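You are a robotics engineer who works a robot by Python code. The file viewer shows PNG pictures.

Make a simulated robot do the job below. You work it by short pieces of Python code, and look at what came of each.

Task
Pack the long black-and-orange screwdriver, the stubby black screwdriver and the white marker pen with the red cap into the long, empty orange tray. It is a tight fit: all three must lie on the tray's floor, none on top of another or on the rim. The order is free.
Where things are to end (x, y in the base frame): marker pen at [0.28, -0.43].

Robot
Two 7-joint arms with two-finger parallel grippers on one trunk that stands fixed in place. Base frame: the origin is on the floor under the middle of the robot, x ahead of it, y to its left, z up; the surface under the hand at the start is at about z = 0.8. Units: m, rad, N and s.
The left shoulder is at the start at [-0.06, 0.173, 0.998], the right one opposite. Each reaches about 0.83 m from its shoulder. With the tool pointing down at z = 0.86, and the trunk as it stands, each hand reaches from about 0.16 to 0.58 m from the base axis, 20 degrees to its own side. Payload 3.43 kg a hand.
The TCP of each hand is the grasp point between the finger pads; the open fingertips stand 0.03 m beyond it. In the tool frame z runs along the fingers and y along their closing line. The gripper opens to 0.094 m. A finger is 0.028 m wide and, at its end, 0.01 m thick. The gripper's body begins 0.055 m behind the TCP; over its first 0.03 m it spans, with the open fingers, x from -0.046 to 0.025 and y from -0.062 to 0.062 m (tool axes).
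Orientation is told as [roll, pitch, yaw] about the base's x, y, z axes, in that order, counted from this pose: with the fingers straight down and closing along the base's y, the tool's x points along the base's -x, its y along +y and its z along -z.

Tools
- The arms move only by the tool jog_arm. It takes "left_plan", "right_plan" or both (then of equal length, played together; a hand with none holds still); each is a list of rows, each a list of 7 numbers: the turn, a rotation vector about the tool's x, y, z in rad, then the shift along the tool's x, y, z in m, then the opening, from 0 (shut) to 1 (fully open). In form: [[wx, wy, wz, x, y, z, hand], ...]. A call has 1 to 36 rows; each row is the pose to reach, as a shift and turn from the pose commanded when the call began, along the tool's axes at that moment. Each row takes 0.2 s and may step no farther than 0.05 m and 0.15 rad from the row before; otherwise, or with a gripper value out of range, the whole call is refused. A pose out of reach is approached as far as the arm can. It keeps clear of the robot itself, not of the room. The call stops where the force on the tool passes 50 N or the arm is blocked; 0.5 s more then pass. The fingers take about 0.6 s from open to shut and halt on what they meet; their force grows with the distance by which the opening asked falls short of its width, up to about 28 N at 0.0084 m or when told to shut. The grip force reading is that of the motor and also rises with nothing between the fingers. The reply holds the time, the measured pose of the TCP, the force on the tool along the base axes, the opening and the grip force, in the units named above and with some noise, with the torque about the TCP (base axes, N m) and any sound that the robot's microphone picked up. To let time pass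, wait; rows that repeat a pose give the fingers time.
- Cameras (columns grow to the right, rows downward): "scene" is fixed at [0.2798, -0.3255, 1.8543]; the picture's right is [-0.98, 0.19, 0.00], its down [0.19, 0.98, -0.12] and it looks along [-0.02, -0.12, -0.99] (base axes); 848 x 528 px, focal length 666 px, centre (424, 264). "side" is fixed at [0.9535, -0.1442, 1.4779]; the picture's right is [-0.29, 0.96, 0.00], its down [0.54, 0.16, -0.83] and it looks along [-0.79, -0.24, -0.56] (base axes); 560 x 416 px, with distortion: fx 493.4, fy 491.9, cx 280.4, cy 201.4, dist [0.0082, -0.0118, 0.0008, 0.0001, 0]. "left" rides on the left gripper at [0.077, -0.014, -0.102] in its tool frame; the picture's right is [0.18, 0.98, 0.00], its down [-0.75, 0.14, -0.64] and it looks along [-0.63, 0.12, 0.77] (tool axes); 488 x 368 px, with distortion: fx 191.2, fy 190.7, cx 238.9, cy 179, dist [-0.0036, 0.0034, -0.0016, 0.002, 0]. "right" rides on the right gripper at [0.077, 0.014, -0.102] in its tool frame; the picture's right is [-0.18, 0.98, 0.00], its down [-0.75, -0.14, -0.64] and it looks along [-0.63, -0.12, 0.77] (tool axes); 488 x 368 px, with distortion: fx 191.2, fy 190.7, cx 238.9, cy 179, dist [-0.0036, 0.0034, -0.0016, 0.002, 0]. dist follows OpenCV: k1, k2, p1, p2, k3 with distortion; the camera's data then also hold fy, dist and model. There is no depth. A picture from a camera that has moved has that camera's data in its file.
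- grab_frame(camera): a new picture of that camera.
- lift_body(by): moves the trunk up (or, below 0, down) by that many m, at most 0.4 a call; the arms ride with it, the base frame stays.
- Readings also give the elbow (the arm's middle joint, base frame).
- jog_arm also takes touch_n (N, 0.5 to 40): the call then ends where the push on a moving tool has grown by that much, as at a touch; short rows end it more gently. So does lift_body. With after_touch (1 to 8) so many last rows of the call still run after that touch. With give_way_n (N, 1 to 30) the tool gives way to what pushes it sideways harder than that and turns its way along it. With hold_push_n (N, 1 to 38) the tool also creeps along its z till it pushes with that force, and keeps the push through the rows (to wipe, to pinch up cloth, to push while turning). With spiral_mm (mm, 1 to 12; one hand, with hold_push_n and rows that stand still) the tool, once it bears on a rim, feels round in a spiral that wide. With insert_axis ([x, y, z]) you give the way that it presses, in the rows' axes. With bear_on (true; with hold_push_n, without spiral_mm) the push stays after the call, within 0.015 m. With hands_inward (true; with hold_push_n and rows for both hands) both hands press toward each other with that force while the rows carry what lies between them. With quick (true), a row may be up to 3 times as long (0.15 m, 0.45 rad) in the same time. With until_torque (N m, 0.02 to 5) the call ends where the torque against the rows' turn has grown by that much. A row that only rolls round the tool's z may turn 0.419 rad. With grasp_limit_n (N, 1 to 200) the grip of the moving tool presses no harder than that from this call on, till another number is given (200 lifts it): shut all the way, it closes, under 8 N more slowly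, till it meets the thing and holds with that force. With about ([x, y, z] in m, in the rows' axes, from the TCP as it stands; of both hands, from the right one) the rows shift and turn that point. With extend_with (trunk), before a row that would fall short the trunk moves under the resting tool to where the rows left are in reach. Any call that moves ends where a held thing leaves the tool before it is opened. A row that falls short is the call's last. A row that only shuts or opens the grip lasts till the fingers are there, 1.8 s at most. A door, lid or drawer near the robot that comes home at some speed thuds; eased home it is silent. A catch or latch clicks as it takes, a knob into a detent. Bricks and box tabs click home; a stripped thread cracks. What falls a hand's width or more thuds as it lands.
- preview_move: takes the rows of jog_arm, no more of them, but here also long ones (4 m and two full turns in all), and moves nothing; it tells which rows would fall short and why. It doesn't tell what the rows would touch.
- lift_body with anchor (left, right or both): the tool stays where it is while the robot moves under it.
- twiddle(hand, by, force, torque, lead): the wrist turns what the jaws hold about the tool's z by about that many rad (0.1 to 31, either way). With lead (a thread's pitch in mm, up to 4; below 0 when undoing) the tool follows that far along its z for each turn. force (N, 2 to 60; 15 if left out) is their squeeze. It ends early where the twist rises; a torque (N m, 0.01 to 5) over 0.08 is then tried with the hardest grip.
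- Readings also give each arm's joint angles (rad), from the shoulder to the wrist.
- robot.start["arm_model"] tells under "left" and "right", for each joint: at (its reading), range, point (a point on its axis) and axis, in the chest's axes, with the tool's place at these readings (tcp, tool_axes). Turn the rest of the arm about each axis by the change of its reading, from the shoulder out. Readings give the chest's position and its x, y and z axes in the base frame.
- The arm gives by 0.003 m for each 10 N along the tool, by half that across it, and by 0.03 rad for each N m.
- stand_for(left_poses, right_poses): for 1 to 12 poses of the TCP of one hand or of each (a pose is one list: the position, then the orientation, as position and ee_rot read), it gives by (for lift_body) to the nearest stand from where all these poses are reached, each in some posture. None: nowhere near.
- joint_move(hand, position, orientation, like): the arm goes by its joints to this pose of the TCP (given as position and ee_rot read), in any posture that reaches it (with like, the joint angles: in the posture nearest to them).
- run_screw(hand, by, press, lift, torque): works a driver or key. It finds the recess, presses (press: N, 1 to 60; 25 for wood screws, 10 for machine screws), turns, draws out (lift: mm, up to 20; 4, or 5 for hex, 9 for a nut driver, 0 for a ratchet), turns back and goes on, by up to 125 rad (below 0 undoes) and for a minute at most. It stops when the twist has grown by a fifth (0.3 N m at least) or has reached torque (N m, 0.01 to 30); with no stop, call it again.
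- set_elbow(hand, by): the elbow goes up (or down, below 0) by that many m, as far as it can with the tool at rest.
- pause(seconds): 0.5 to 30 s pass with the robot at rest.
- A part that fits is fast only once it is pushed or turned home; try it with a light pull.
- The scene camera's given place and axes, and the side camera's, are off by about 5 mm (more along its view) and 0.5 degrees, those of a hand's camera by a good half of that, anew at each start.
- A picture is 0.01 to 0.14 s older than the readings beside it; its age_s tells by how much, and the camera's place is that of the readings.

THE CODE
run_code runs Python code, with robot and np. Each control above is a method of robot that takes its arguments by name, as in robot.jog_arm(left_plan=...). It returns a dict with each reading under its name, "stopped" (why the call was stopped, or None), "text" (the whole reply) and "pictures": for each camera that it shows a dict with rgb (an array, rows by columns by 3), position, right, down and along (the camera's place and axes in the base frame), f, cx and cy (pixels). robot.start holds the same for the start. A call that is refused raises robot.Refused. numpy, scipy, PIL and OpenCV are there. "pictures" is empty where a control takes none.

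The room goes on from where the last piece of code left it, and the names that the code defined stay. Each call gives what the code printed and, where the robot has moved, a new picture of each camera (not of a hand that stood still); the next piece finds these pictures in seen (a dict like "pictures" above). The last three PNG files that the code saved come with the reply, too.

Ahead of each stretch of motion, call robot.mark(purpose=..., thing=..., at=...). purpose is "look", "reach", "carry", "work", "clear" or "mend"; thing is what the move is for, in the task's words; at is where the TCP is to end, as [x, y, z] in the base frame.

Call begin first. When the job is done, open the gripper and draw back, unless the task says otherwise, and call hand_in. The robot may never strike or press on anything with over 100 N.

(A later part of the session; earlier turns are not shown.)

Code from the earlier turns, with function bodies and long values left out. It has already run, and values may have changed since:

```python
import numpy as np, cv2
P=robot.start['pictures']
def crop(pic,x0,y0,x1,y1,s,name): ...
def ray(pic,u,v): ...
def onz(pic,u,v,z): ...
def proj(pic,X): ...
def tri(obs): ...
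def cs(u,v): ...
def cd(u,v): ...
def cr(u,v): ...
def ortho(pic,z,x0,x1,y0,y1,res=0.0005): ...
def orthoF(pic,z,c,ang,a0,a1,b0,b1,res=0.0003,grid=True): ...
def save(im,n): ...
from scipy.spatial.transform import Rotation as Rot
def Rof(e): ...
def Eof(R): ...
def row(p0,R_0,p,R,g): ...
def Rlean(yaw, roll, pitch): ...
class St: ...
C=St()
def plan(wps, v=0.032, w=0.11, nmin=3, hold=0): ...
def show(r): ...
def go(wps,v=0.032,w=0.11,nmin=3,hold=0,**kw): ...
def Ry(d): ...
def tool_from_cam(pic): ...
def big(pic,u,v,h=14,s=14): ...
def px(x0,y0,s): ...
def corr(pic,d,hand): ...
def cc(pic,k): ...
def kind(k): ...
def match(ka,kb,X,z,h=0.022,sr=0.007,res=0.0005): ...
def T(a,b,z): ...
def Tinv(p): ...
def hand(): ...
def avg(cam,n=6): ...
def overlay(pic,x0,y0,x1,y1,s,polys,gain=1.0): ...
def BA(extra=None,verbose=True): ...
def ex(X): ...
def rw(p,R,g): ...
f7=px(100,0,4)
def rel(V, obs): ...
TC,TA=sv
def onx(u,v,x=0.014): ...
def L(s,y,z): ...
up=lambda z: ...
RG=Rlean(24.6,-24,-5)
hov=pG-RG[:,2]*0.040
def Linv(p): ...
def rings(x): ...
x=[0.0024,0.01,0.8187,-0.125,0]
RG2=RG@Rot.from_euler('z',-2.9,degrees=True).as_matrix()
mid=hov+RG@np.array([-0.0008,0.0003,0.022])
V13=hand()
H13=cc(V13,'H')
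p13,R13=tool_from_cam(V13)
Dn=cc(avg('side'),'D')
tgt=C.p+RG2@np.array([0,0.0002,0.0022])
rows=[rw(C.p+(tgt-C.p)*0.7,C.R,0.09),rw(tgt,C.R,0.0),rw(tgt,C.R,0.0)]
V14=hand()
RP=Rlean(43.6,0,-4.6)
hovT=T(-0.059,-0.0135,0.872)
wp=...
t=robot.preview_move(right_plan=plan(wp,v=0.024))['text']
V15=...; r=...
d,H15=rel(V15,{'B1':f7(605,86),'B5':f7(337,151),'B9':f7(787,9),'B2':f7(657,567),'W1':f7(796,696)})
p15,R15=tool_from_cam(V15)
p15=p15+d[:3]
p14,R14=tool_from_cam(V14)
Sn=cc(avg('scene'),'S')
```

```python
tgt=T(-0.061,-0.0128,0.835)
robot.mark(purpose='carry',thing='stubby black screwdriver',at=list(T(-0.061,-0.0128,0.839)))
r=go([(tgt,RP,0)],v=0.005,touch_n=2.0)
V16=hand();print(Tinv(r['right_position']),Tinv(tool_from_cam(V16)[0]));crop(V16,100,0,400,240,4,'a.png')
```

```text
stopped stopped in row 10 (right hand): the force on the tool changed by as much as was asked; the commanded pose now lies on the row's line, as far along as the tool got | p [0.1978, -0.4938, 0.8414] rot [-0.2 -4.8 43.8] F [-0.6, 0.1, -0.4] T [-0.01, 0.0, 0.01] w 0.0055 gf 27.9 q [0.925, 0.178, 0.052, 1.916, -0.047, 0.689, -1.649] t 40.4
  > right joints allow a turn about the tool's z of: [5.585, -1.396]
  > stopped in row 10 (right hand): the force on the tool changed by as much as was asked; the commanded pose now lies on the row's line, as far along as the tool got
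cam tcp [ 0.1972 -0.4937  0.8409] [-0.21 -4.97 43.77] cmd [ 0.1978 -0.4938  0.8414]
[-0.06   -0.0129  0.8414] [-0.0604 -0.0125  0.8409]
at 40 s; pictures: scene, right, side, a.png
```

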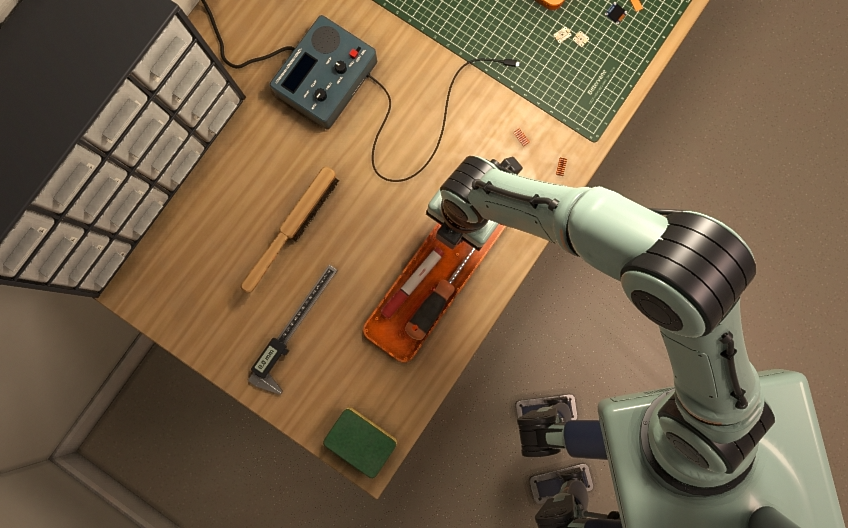

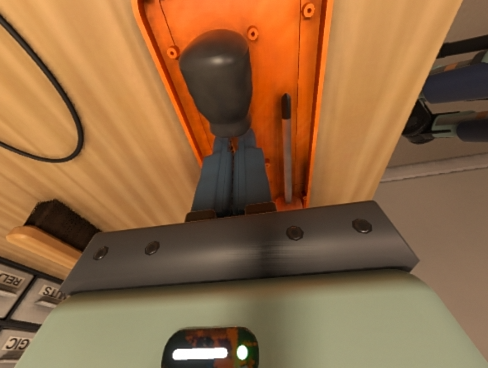

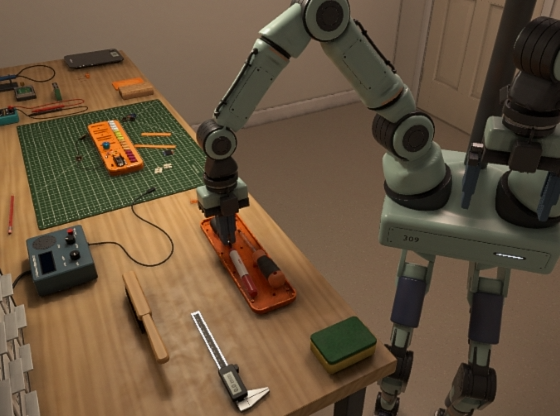

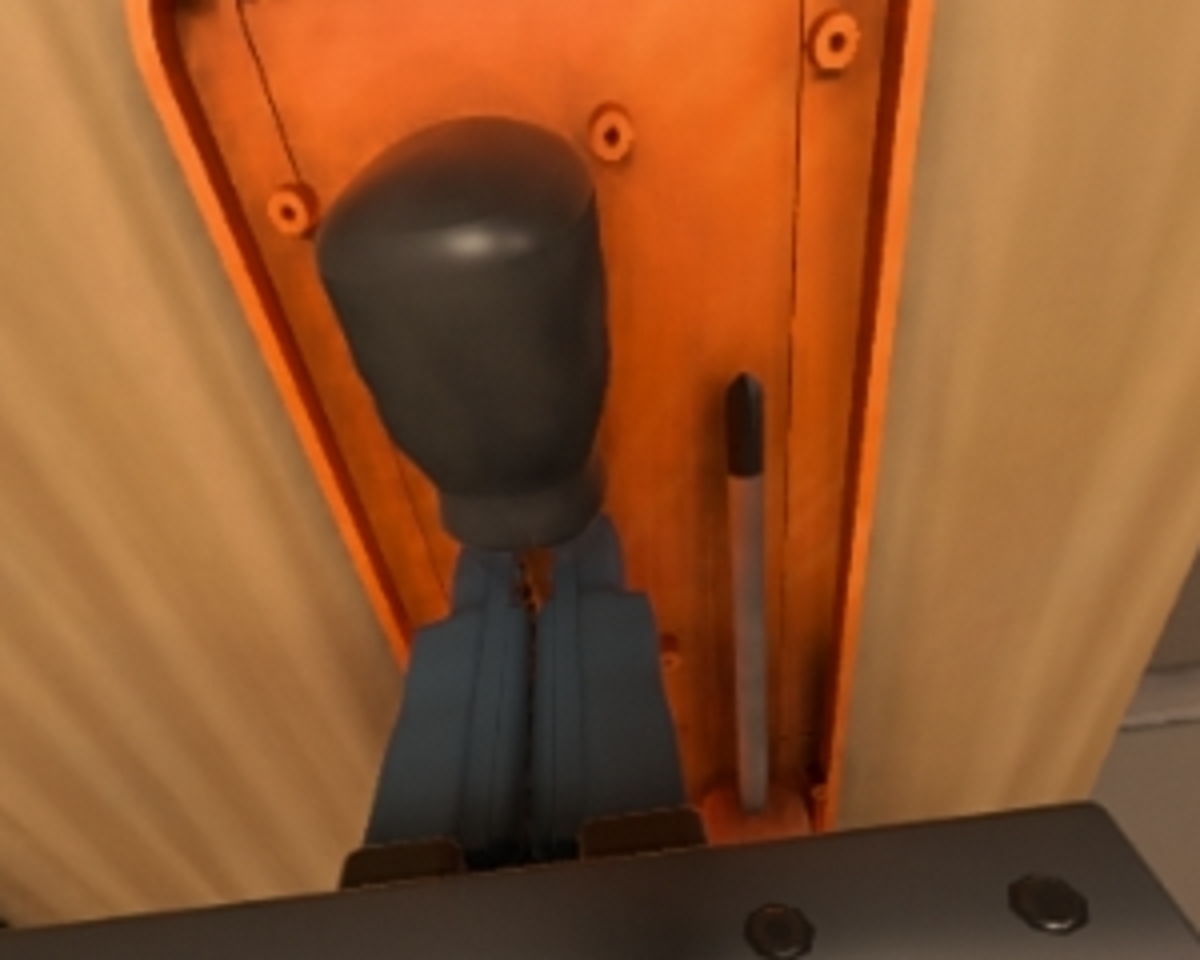

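```python
C.p=T(-0.0606,-0.0129,0.8405);C.R=RP
end=[0.085,-0.520,0.990]
robot.mark(purpose='clear',thing='stubby black screwdriver',at=end)
first=[rw(C.p,C.R,0.13)]
C.g=0.13
rows=first+plan([(C.p+[0.001,0.001,0.018],RP,0.13),(C.p+[0.0,0.0,0.050],RP,0.2),([0.155,-0.503,0.950],Ry(43.6),0.8),(end,Ry(43.6),1.0)],v=0.028)
r=robot.jog_arm(right_plan=rows);show(r);C.p=np.array(end);C.R=Ry(43.6);C.g=1
V17=hand();Sn=cc(avg('scene'),'S');Dn=cc(avg('side'),'D')
save(np.vstack([orthoF(Sn,0.8145,TC,TA,-0.17,0.17,-0.06,0.06,0.00025),orthoF(cc(V17,'H'),0.8145,TC,TA,-0.17,0.17,-0.06,0.06,0.00025)]),'a.png')
crop(Dn,185,195,315,325,8,'b.png')
```

```text
stopped None | p [0.0845, -0.5192, 0.9908] rot [-0.2 -0.2 43.7] F [0.7, 0.3, -0.3] T [0.01, 0.0, -0.03] w 0.0919 gf 0.0 q [0.99, -0.188, -0.133, 1.876, -0.038, 1.073, -1.906] t 43.3
  > right joints allow a turn about the tool's z of: [5.061, -1.222]
cam tcp [ 0.0827 -0.5198  0.9907] [-0.16 -0.31 43.87] cmd [ 0.085 -0.52   0.99 ]
at 43 s; pictures: scene, right, side, a.png, b.png
```

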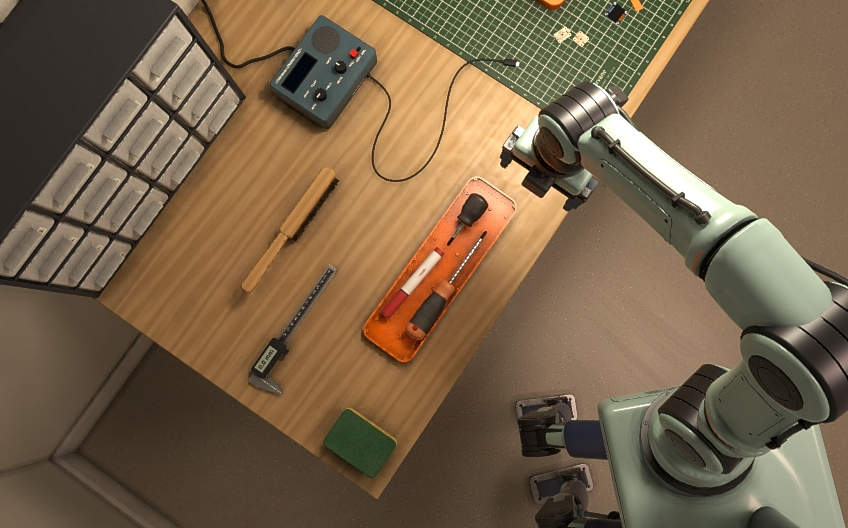

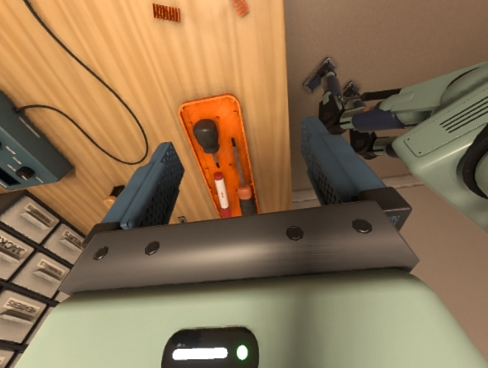

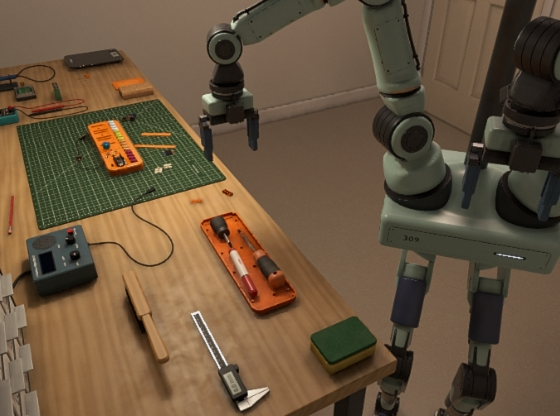

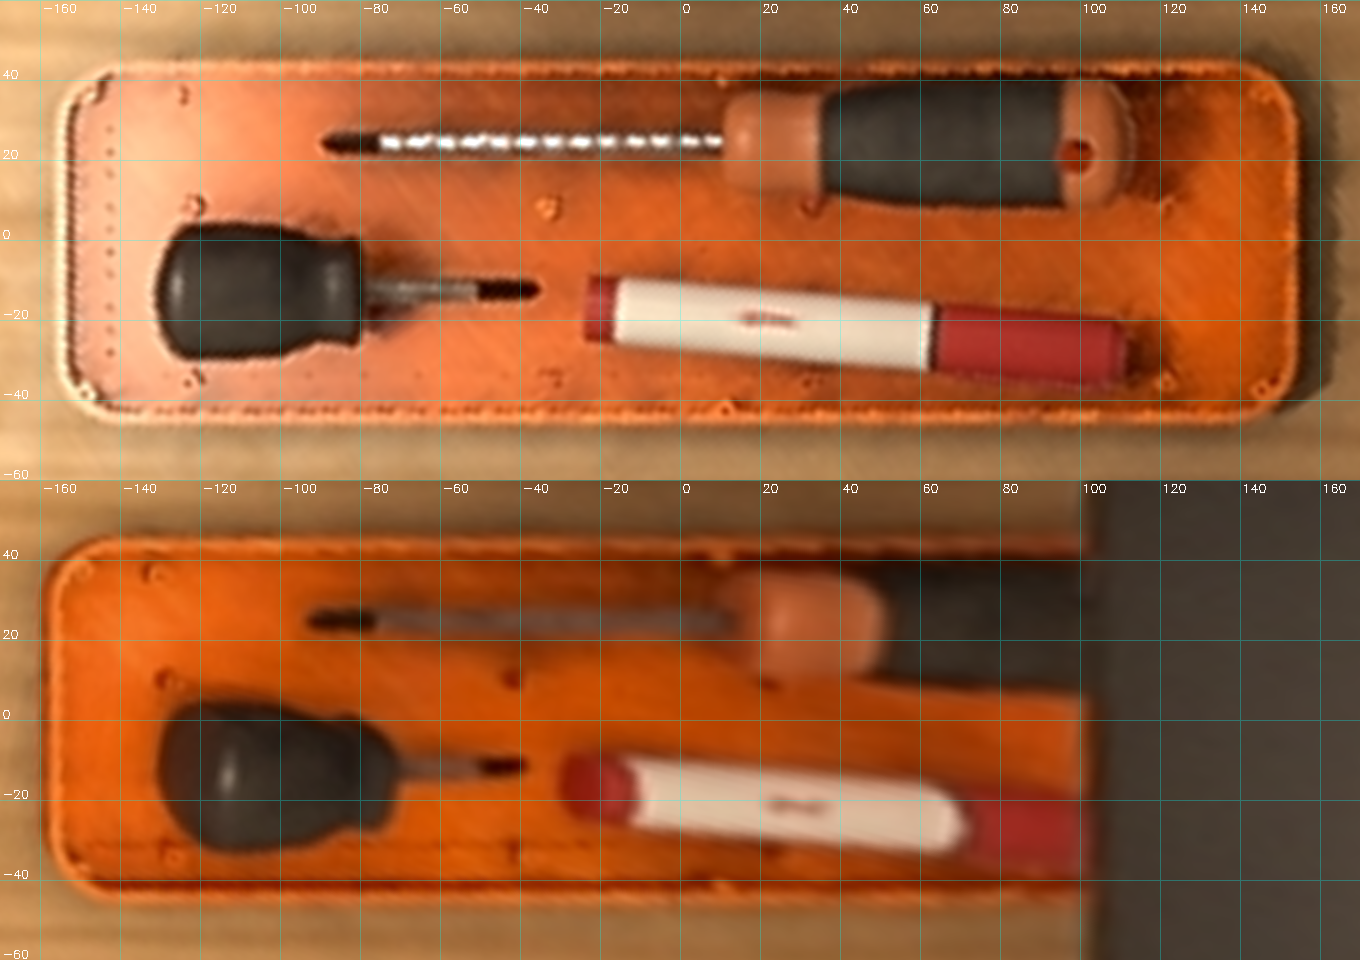

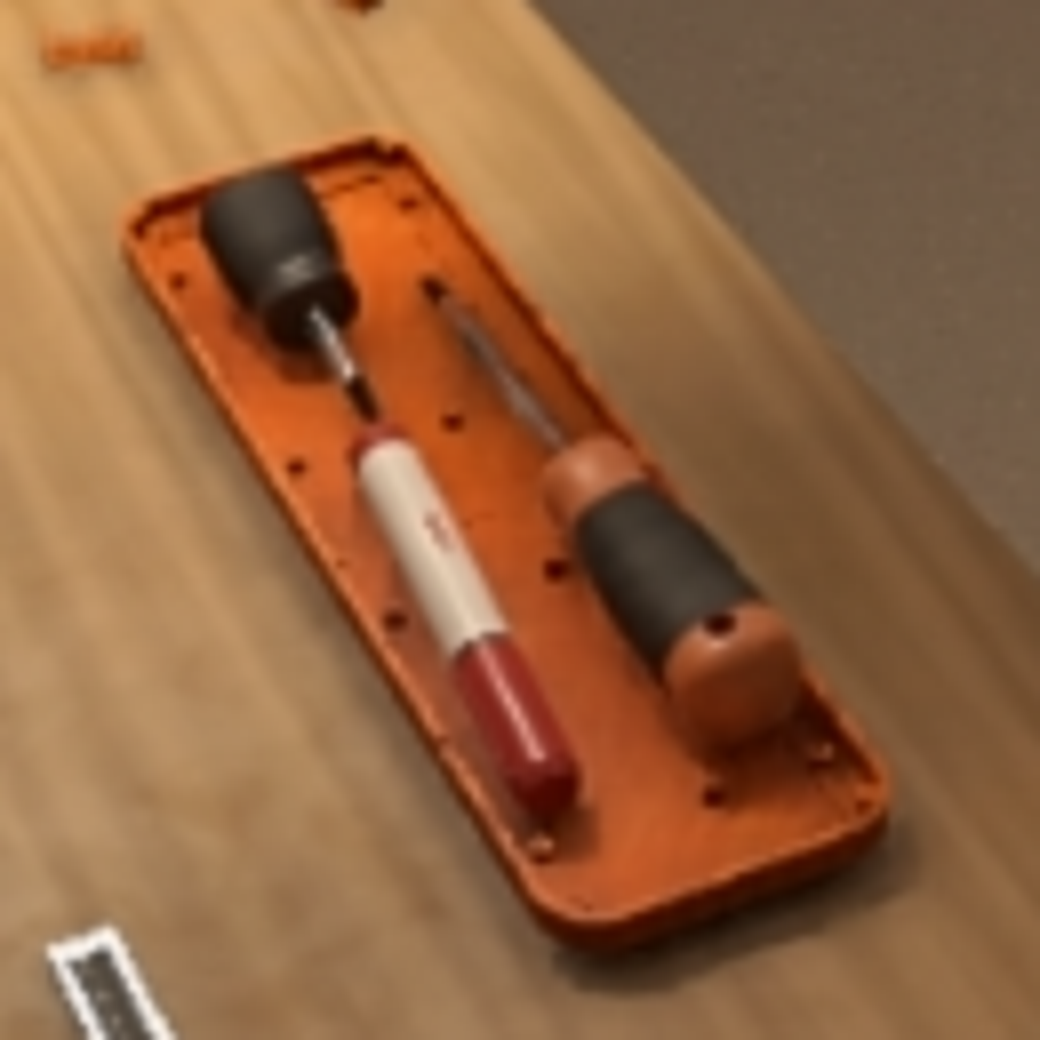

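```python
hD=px(185,195,8)
def oS(u,v):return tuple(proj(Sn,T(-0.17+u*0.00025,0.06-v*0.00025,0.8145))[0])
for n,a,b in [('long hole',oS(1076,156),hD(717,623)),('long tip',oS(321,143),hD(424,277)),('stubby tip',oS(540,290),hD(373,421)),('marker text',oS(768,319),hD(439,532)),('boss B2',oS(549,208),hD(453,417))]:
    X,e=tri([(Sn,*a),(Dn,*b)]);print(n,X,Tinv(X),e)
print('marker centre',(onz(Sn,*oS(584,308),0.814)+onz(Sn,*oS(1128,354),0.814))/2)
df=np.abs(Sn['rgb'].astype(int)-P['scene']['rgb']).sum(2)
save(np.clip(df*2,0,255).astype(np.uint8),'a.png')
```

```text
long hole [ 0.289  -0.3588  0.8393] [0.0992 0.0216 0.8393] [0.3, 0.3]
long tip [ 0.1502 -0.4878  0.8116] [-0.0903  0.0243  0.8116] [0.1, 0.1]
stubby tip [ 0.2157 -0.4764  0.8147] [-0.0351 -0.0127  0.8147] [0.3, 0.3]
marker text [ 0.2618 -0.4406  0.8241] [ 0.023  -0.0187  0.8241] [0.3, 0.3]
boss B2 [ 0.2025 -0.46    0.8096] [-0.0332  0.0082  0.8096] [0.4, 0.4]
marker centre [ 0.2797 -0.4289  0.814 ]
at 43 s; pictures: a.png
```

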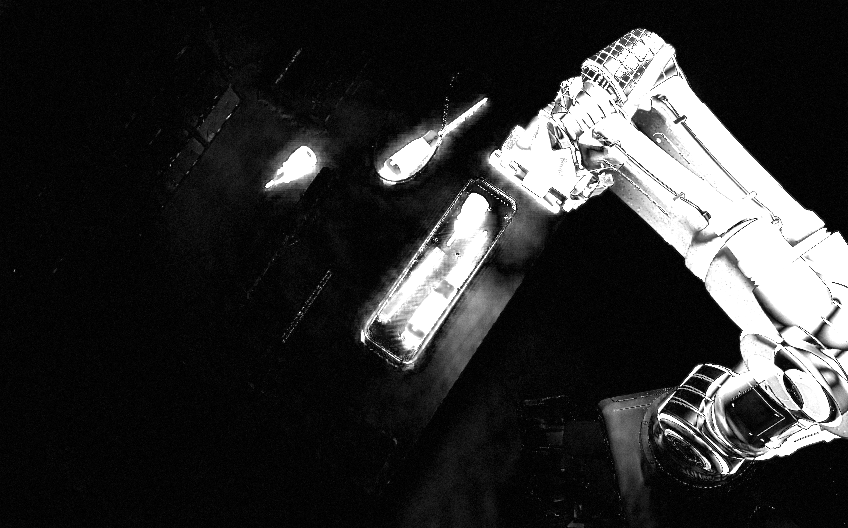

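Request:
hand_in()

```text
Handed in.
```

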